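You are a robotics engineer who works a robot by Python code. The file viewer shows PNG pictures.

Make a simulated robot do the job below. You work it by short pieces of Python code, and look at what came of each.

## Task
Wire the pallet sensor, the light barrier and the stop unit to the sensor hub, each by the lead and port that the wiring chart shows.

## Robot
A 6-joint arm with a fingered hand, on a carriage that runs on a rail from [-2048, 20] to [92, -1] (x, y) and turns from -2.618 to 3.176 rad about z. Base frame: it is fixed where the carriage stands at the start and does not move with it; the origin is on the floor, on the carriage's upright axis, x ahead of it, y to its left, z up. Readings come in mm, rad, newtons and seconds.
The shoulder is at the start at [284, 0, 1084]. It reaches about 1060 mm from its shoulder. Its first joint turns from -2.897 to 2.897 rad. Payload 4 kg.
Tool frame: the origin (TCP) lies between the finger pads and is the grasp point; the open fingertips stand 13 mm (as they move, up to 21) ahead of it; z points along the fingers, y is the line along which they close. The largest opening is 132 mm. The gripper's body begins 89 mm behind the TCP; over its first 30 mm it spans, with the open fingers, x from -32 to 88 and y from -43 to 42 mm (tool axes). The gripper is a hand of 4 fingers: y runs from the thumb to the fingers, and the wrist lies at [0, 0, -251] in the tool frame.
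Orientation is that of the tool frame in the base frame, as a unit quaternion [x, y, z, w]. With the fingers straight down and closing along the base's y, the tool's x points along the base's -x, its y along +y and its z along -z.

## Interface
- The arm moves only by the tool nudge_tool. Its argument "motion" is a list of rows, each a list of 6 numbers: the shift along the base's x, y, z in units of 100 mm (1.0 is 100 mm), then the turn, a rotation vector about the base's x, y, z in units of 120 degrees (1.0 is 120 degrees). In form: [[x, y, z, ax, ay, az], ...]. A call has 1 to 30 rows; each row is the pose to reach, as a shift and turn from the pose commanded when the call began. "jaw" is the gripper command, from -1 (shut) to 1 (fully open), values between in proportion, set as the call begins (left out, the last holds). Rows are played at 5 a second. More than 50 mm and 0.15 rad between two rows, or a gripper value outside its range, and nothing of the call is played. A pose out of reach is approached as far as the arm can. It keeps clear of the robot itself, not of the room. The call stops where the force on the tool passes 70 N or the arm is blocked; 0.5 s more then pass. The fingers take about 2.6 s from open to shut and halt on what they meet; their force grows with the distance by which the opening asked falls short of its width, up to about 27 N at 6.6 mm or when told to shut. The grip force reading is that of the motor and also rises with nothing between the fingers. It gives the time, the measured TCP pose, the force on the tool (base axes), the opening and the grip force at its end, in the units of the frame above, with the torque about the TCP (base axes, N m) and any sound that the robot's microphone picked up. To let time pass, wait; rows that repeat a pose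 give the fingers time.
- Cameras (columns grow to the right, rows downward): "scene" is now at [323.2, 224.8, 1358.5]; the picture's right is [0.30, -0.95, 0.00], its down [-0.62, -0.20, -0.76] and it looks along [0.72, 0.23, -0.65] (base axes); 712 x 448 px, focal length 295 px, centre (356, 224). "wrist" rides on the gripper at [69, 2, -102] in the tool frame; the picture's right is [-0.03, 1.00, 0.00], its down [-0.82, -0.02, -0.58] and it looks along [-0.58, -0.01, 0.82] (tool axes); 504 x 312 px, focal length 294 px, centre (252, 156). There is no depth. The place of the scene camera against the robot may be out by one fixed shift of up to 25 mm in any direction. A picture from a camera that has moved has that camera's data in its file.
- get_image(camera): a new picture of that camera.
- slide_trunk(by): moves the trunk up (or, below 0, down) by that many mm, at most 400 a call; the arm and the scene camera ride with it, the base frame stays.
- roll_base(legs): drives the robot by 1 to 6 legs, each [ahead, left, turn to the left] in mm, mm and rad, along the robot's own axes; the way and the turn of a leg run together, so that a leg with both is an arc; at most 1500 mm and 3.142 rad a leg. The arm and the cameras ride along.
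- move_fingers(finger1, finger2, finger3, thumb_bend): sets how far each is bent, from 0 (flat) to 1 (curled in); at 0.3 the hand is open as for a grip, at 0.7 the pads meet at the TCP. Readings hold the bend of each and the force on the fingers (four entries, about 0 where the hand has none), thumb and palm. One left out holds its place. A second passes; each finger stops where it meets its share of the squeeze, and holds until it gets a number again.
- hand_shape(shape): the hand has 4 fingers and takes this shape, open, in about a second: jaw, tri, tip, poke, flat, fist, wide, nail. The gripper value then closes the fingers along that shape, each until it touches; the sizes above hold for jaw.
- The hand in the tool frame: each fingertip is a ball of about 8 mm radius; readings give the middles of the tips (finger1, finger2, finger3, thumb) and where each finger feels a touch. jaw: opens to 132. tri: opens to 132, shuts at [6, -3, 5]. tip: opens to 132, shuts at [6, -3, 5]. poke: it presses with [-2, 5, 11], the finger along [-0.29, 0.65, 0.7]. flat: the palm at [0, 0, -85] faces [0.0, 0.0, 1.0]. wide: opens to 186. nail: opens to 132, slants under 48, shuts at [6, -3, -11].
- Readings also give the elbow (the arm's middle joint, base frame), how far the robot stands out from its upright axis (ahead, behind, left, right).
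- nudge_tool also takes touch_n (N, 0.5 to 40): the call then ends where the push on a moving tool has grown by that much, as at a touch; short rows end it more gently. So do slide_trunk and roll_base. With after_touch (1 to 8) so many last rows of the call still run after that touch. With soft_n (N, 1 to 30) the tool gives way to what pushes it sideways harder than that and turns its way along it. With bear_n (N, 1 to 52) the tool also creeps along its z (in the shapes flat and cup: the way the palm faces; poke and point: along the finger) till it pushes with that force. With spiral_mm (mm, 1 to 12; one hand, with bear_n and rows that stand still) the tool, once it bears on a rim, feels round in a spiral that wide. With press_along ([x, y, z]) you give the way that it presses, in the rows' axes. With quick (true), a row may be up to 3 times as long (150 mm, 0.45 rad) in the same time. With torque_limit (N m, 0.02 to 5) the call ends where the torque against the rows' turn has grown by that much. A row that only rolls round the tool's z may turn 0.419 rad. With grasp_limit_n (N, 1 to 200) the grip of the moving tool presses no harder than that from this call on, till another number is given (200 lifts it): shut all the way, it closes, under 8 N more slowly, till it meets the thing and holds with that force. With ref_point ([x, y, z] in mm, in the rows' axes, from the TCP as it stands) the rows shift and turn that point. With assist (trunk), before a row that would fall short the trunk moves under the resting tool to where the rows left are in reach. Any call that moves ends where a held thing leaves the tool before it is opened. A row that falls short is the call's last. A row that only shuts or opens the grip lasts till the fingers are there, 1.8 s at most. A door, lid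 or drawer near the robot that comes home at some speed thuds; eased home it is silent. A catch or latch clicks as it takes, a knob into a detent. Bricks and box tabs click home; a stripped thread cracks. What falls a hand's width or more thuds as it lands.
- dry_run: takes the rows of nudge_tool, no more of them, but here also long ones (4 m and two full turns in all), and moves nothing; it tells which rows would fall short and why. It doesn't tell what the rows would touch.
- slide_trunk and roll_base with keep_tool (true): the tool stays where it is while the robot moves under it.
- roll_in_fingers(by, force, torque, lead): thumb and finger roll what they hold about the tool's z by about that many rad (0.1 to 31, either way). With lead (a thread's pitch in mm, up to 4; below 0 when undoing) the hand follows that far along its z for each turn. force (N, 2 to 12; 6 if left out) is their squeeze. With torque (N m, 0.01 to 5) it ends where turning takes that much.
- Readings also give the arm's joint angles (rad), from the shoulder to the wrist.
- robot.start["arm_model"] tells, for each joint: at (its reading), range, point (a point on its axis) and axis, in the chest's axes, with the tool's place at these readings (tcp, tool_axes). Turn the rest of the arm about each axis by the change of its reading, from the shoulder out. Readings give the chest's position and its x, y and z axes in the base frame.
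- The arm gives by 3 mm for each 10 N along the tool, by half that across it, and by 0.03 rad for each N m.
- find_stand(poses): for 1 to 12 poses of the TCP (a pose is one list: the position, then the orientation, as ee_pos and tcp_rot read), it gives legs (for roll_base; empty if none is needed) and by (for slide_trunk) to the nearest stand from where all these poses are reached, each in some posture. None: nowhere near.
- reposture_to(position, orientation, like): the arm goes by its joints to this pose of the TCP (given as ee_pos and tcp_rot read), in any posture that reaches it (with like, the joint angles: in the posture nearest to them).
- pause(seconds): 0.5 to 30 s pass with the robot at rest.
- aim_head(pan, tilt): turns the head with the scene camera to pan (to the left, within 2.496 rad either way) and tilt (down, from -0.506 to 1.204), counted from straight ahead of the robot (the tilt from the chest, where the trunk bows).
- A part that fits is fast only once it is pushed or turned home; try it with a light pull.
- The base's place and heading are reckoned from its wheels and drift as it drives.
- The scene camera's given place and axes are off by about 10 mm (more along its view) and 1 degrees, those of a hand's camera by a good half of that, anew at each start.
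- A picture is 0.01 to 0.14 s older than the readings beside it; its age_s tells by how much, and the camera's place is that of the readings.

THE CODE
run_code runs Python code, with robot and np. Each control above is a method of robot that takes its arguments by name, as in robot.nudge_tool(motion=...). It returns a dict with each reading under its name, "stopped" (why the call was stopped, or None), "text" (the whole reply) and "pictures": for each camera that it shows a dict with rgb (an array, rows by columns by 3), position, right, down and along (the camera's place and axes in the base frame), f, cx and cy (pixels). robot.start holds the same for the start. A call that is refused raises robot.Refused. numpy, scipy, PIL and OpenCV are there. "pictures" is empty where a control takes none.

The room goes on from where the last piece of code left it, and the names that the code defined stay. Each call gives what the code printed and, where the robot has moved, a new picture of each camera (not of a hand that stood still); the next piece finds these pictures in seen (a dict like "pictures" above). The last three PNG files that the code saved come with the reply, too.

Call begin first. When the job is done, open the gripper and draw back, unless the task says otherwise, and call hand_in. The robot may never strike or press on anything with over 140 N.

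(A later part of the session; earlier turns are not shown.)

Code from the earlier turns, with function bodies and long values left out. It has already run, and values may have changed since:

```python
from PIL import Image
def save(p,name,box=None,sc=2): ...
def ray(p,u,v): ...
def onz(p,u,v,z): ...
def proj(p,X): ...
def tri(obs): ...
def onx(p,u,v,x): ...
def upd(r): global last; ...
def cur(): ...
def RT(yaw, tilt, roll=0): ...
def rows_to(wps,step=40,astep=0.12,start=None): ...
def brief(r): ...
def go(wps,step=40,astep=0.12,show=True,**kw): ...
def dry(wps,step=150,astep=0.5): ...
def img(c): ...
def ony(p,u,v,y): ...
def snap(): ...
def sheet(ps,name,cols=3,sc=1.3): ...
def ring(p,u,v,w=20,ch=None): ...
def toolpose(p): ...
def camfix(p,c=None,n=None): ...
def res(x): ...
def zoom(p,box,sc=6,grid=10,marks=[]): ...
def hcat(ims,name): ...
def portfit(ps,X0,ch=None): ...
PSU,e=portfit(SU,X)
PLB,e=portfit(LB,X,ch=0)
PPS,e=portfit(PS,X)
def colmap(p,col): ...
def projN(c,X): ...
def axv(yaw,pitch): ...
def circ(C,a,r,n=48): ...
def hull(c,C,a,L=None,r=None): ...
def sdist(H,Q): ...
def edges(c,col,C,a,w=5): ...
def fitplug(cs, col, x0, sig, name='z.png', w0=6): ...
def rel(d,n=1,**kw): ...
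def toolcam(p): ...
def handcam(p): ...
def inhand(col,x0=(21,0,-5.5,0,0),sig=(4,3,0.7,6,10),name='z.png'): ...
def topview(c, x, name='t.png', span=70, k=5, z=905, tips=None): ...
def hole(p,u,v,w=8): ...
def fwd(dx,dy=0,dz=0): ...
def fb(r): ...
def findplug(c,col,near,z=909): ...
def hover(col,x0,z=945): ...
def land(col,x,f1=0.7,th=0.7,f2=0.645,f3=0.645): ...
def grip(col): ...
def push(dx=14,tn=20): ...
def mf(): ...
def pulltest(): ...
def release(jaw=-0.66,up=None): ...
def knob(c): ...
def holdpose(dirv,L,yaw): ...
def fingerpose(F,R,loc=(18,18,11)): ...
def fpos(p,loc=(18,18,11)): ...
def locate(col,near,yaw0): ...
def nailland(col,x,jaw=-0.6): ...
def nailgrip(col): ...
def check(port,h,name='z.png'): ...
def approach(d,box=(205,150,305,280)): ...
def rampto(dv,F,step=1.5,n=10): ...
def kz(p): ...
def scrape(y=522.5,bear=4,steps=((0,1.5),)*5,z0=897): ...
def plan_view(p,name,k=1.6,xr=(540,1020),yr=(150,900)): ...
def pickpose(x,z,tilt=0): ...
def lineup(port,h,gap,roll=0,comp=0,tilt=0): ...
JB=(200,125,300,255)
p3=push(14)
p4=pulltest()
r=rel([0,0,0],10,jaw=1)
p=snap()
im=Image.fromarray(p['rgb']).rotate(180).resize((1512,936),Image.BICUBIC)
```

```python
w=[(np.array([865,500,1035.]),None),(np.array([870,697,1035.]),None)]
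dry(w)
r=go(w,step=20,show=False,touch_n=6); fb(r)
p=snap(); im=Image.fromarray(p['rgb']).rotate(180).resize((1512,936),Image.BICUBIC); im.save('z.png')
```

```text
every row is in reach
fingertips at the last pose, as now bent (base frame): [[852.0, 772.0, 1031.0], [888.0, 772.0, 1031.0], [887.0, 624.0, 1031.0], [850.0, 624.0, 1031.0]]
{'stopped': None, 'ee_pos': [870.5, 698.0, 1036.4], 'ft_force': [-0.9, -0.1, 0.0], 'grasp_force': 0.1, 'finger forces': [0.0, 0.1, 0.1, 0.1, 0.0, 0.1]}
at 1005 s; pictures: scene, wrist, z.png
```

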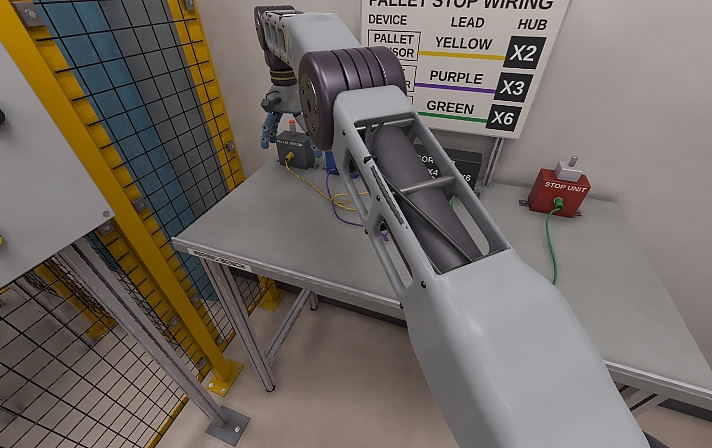

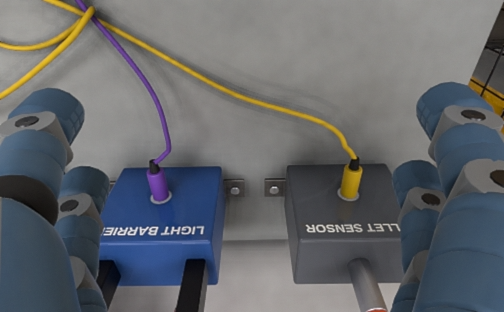

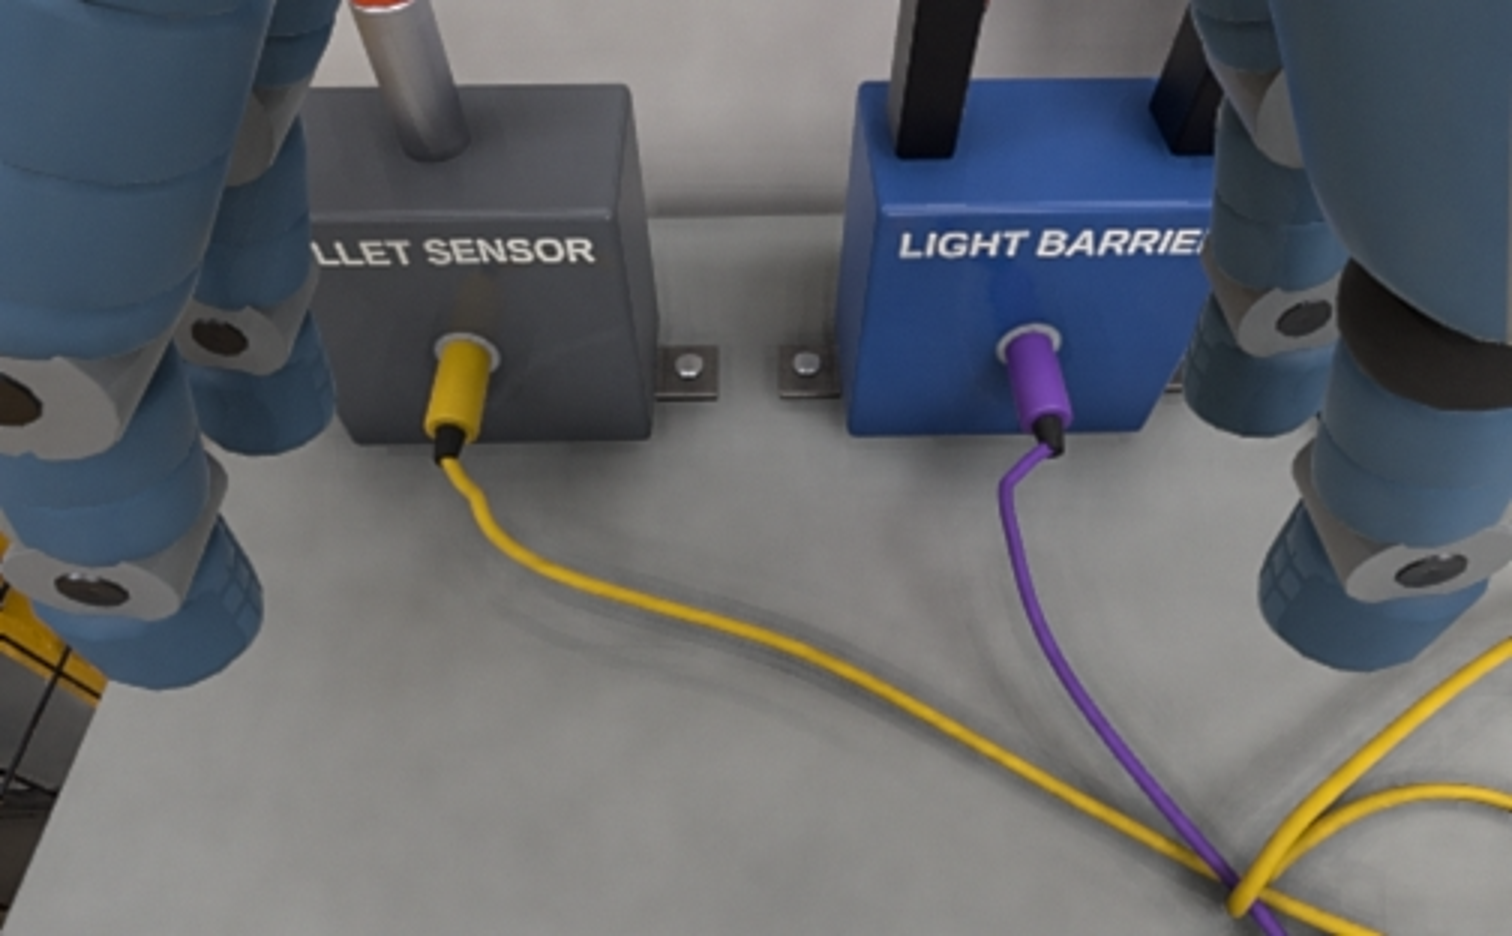

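```python
w=[(np.array([850,500,1050.]),None),(np.array([850,200,1050.]),None),(np.array([870,70,1030.]),None)]
dry(w)
r=go(w,step=25,show=False,touch_n=6); fb(r)
p=snap(); im=Image.fromarray(p['rgb']).rotate(180).resize((1512,936),Image.BICUBIC); im.save('z.png')
```

```text
every row is in reach
fingertips at the last pose, as now bent (base frame): [[851.0, 144.0, 1025.0], [887.0, 144.0, 1025.0], [887.0, -4.0, 1025.0], [850.0, -4.0, 1025.0]]
{'stopped': None, 'ee_pos': [869.1, 70.1, 1029.7], 'ft_force': [-0.3, -0.1, 1.1], 'grasp_force': 0.1, 'finger forces': [0.1, 0.1, 0.1, 0.0, 0.0, 0.1]}
at 1032 s; pictures: scene, wrist, z.png
```

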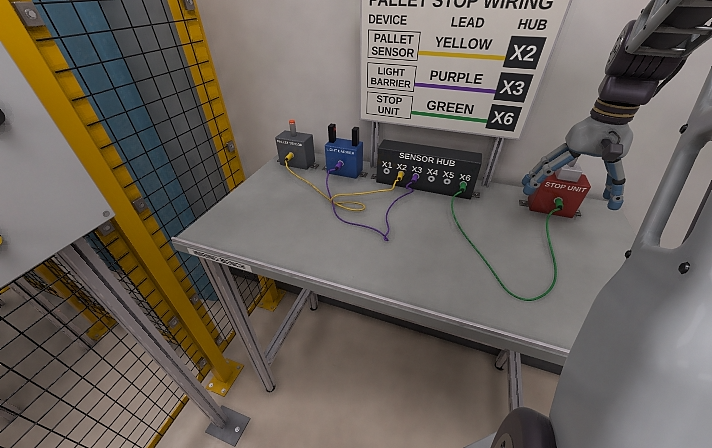

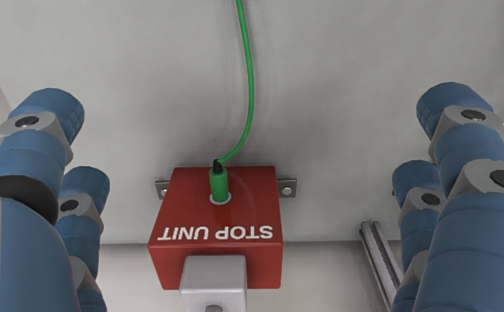

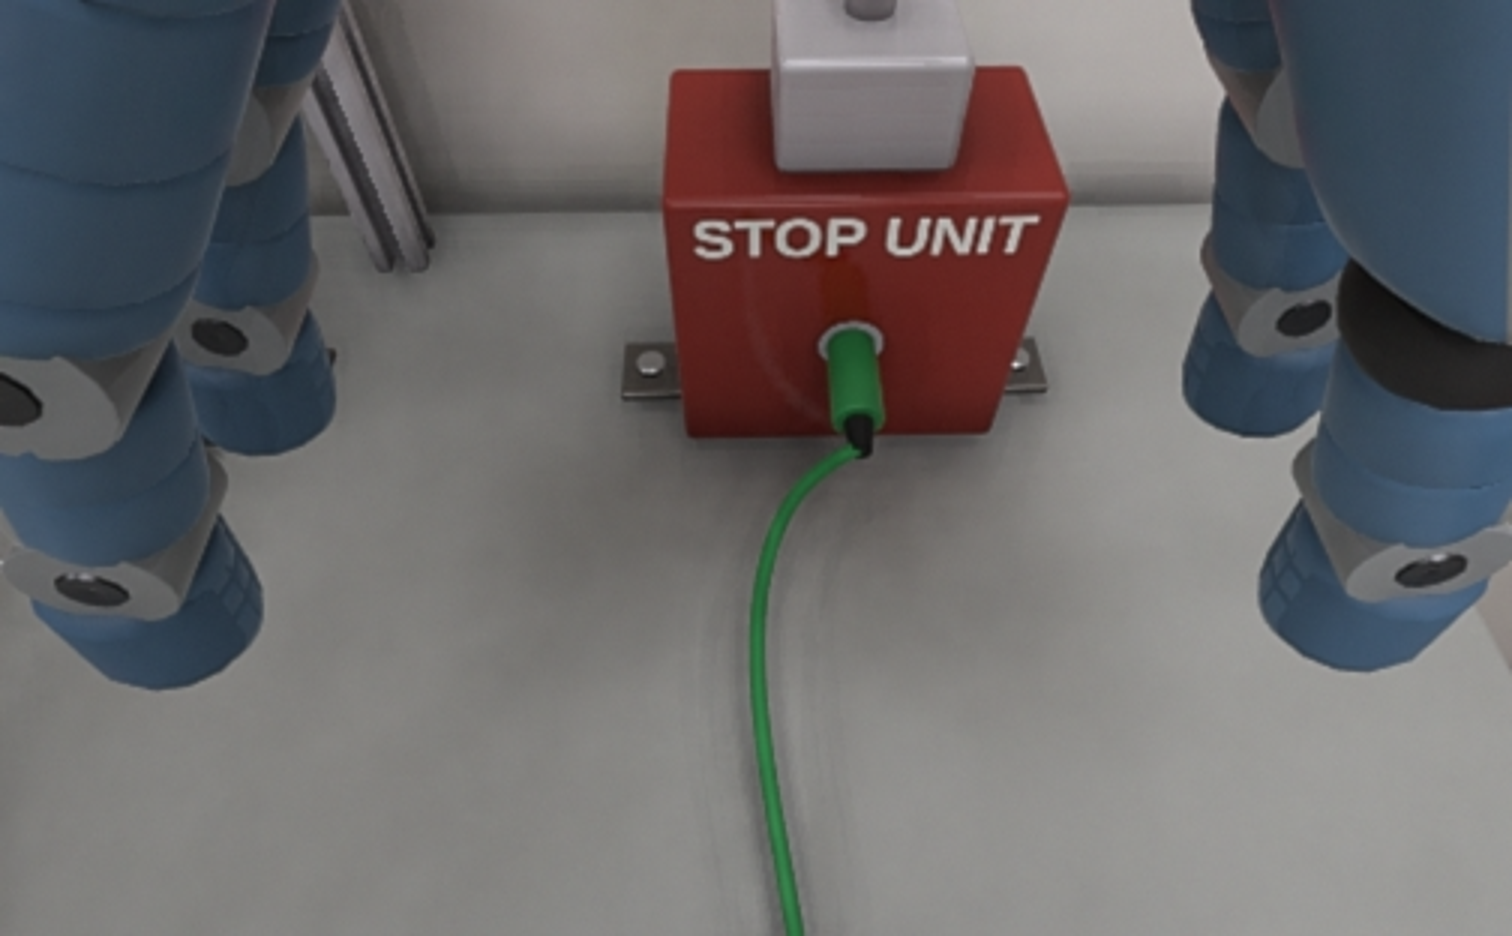

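```python
w=[(np.array([820,60,1100.]),None),(np.array([720,0,1150.]),None)]
dry(w)
r=go(w,step=20,show=False,touch_n=8); fb(r)
r=upd(robot.pause(seconds=3)); fb(r); print(r['fingertips'])
s=img('scene'); Image.fromarray(s['rgb']).crop((250,0,620,320)).resize((1480,1280),Image.BICUBIC).save('z.png')
```

```text
every row is in reach
fingertips at the last pose, as now bent (base frame): [[702.0, 74.0, 1145.0], [738.0, 74.0, 1145.0], [738.0, -74.0, 1145.0], [701.0, -74.0, 1145.0]]
{'stopped': None, 'ee_pos': [719.9, 0.4, 1149.4], 'ft_force': [0.2, -0.6, -0.4], 'grasp_force': 0.1, 'finger forces': [0.0, 0.0, 0.1, 0.0, 0.0, 0.0]}
{'stopped': None, 'ee_pos': [720.2, 0.5, 1149.3], 'ft_force': [-0.4, -0.3, 0.4], 'mean force': [-0.02, 0.01, 0.15], 'grasp_force': 0.0, 'finger forces': [0.0, 0.0, 0.1, 0.1, 0.0, 0.1]}
[[18.2, 74.3, 5.5], [-17.1, 74.9, 5.3], [-18.1, -73.4, 4.4], [18.8, -74.2, 5.2]]
at 1044 s; pictures: scene, wrist, z.png
```

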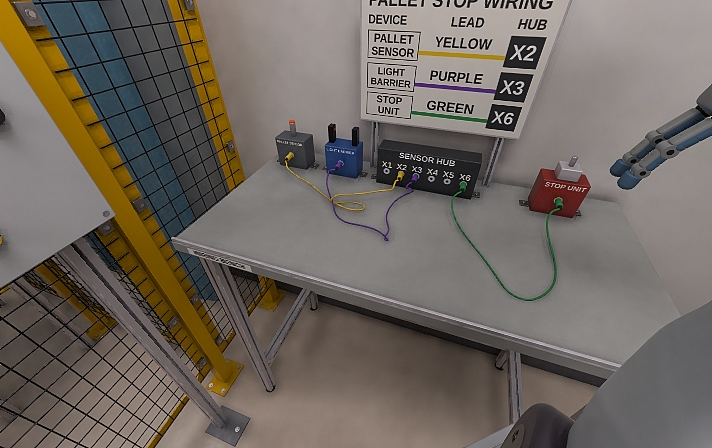

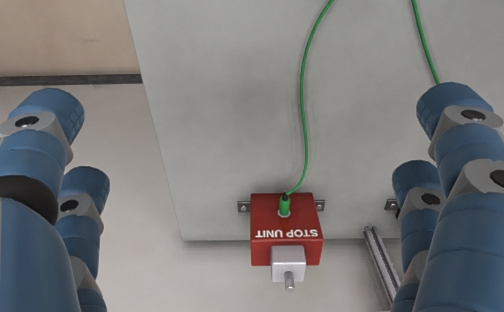

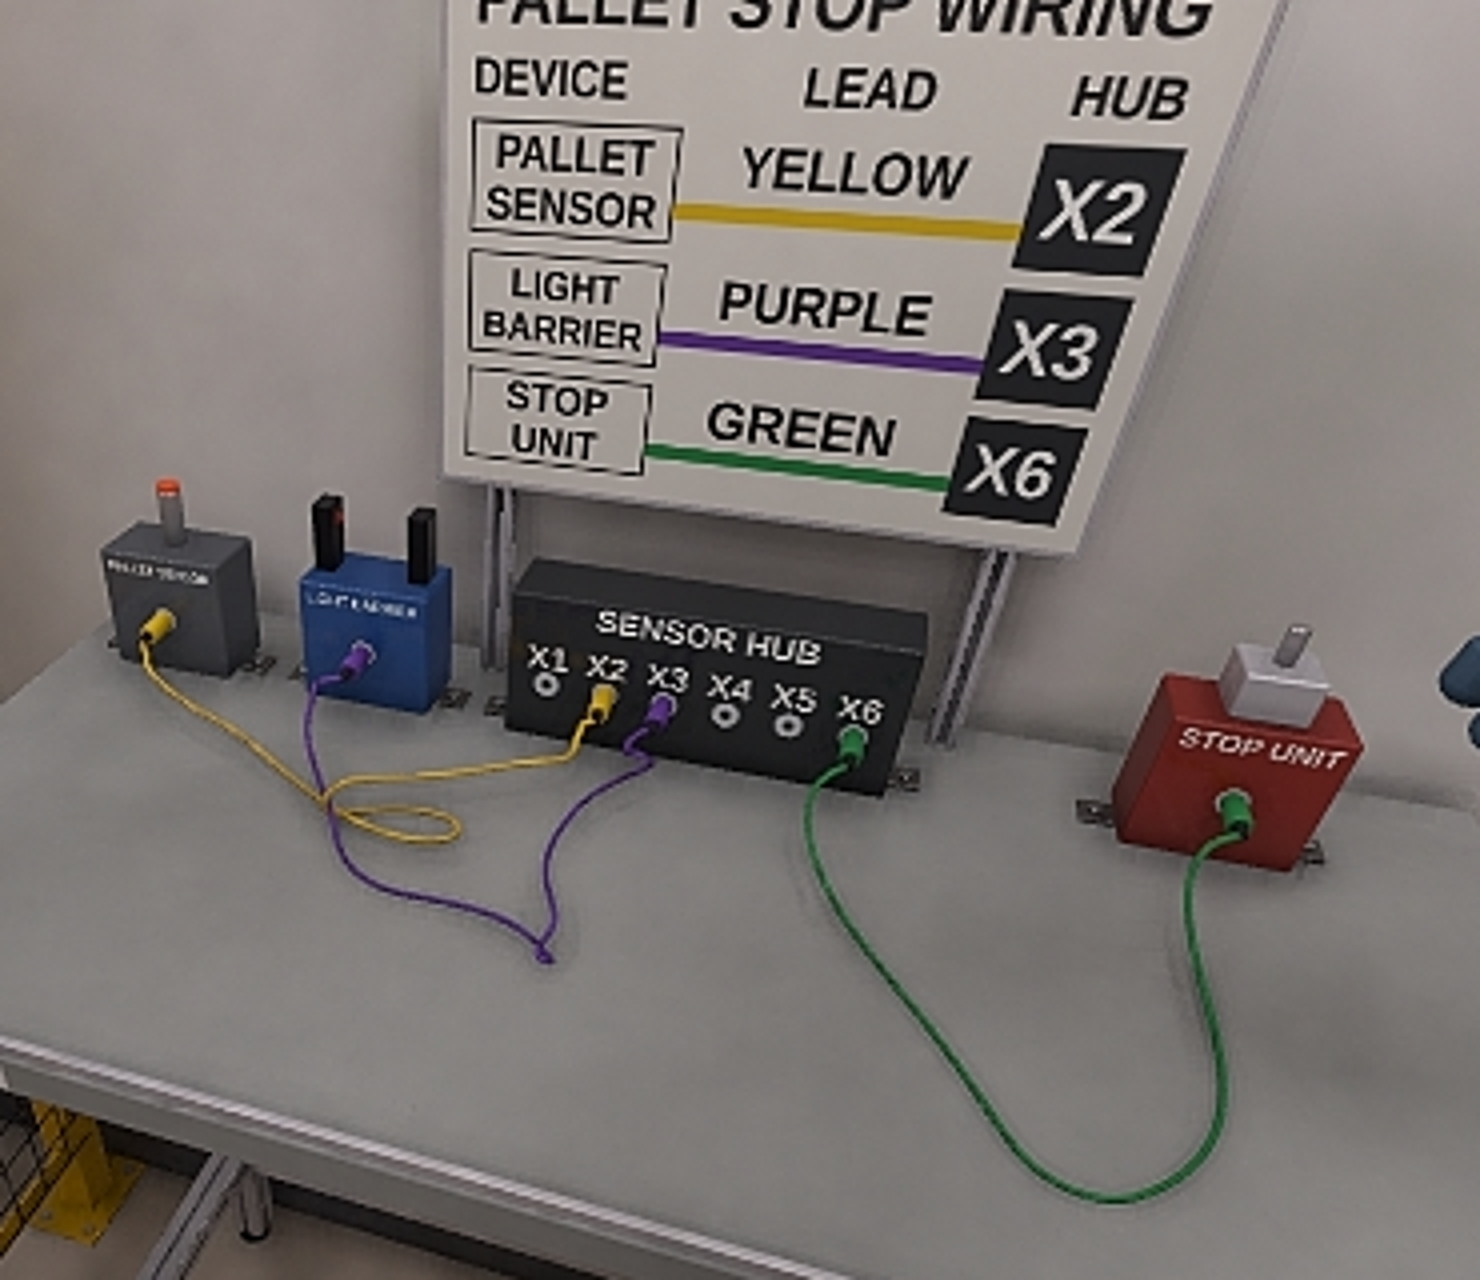

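Request:
hand_in()

```text
Handed in.
```

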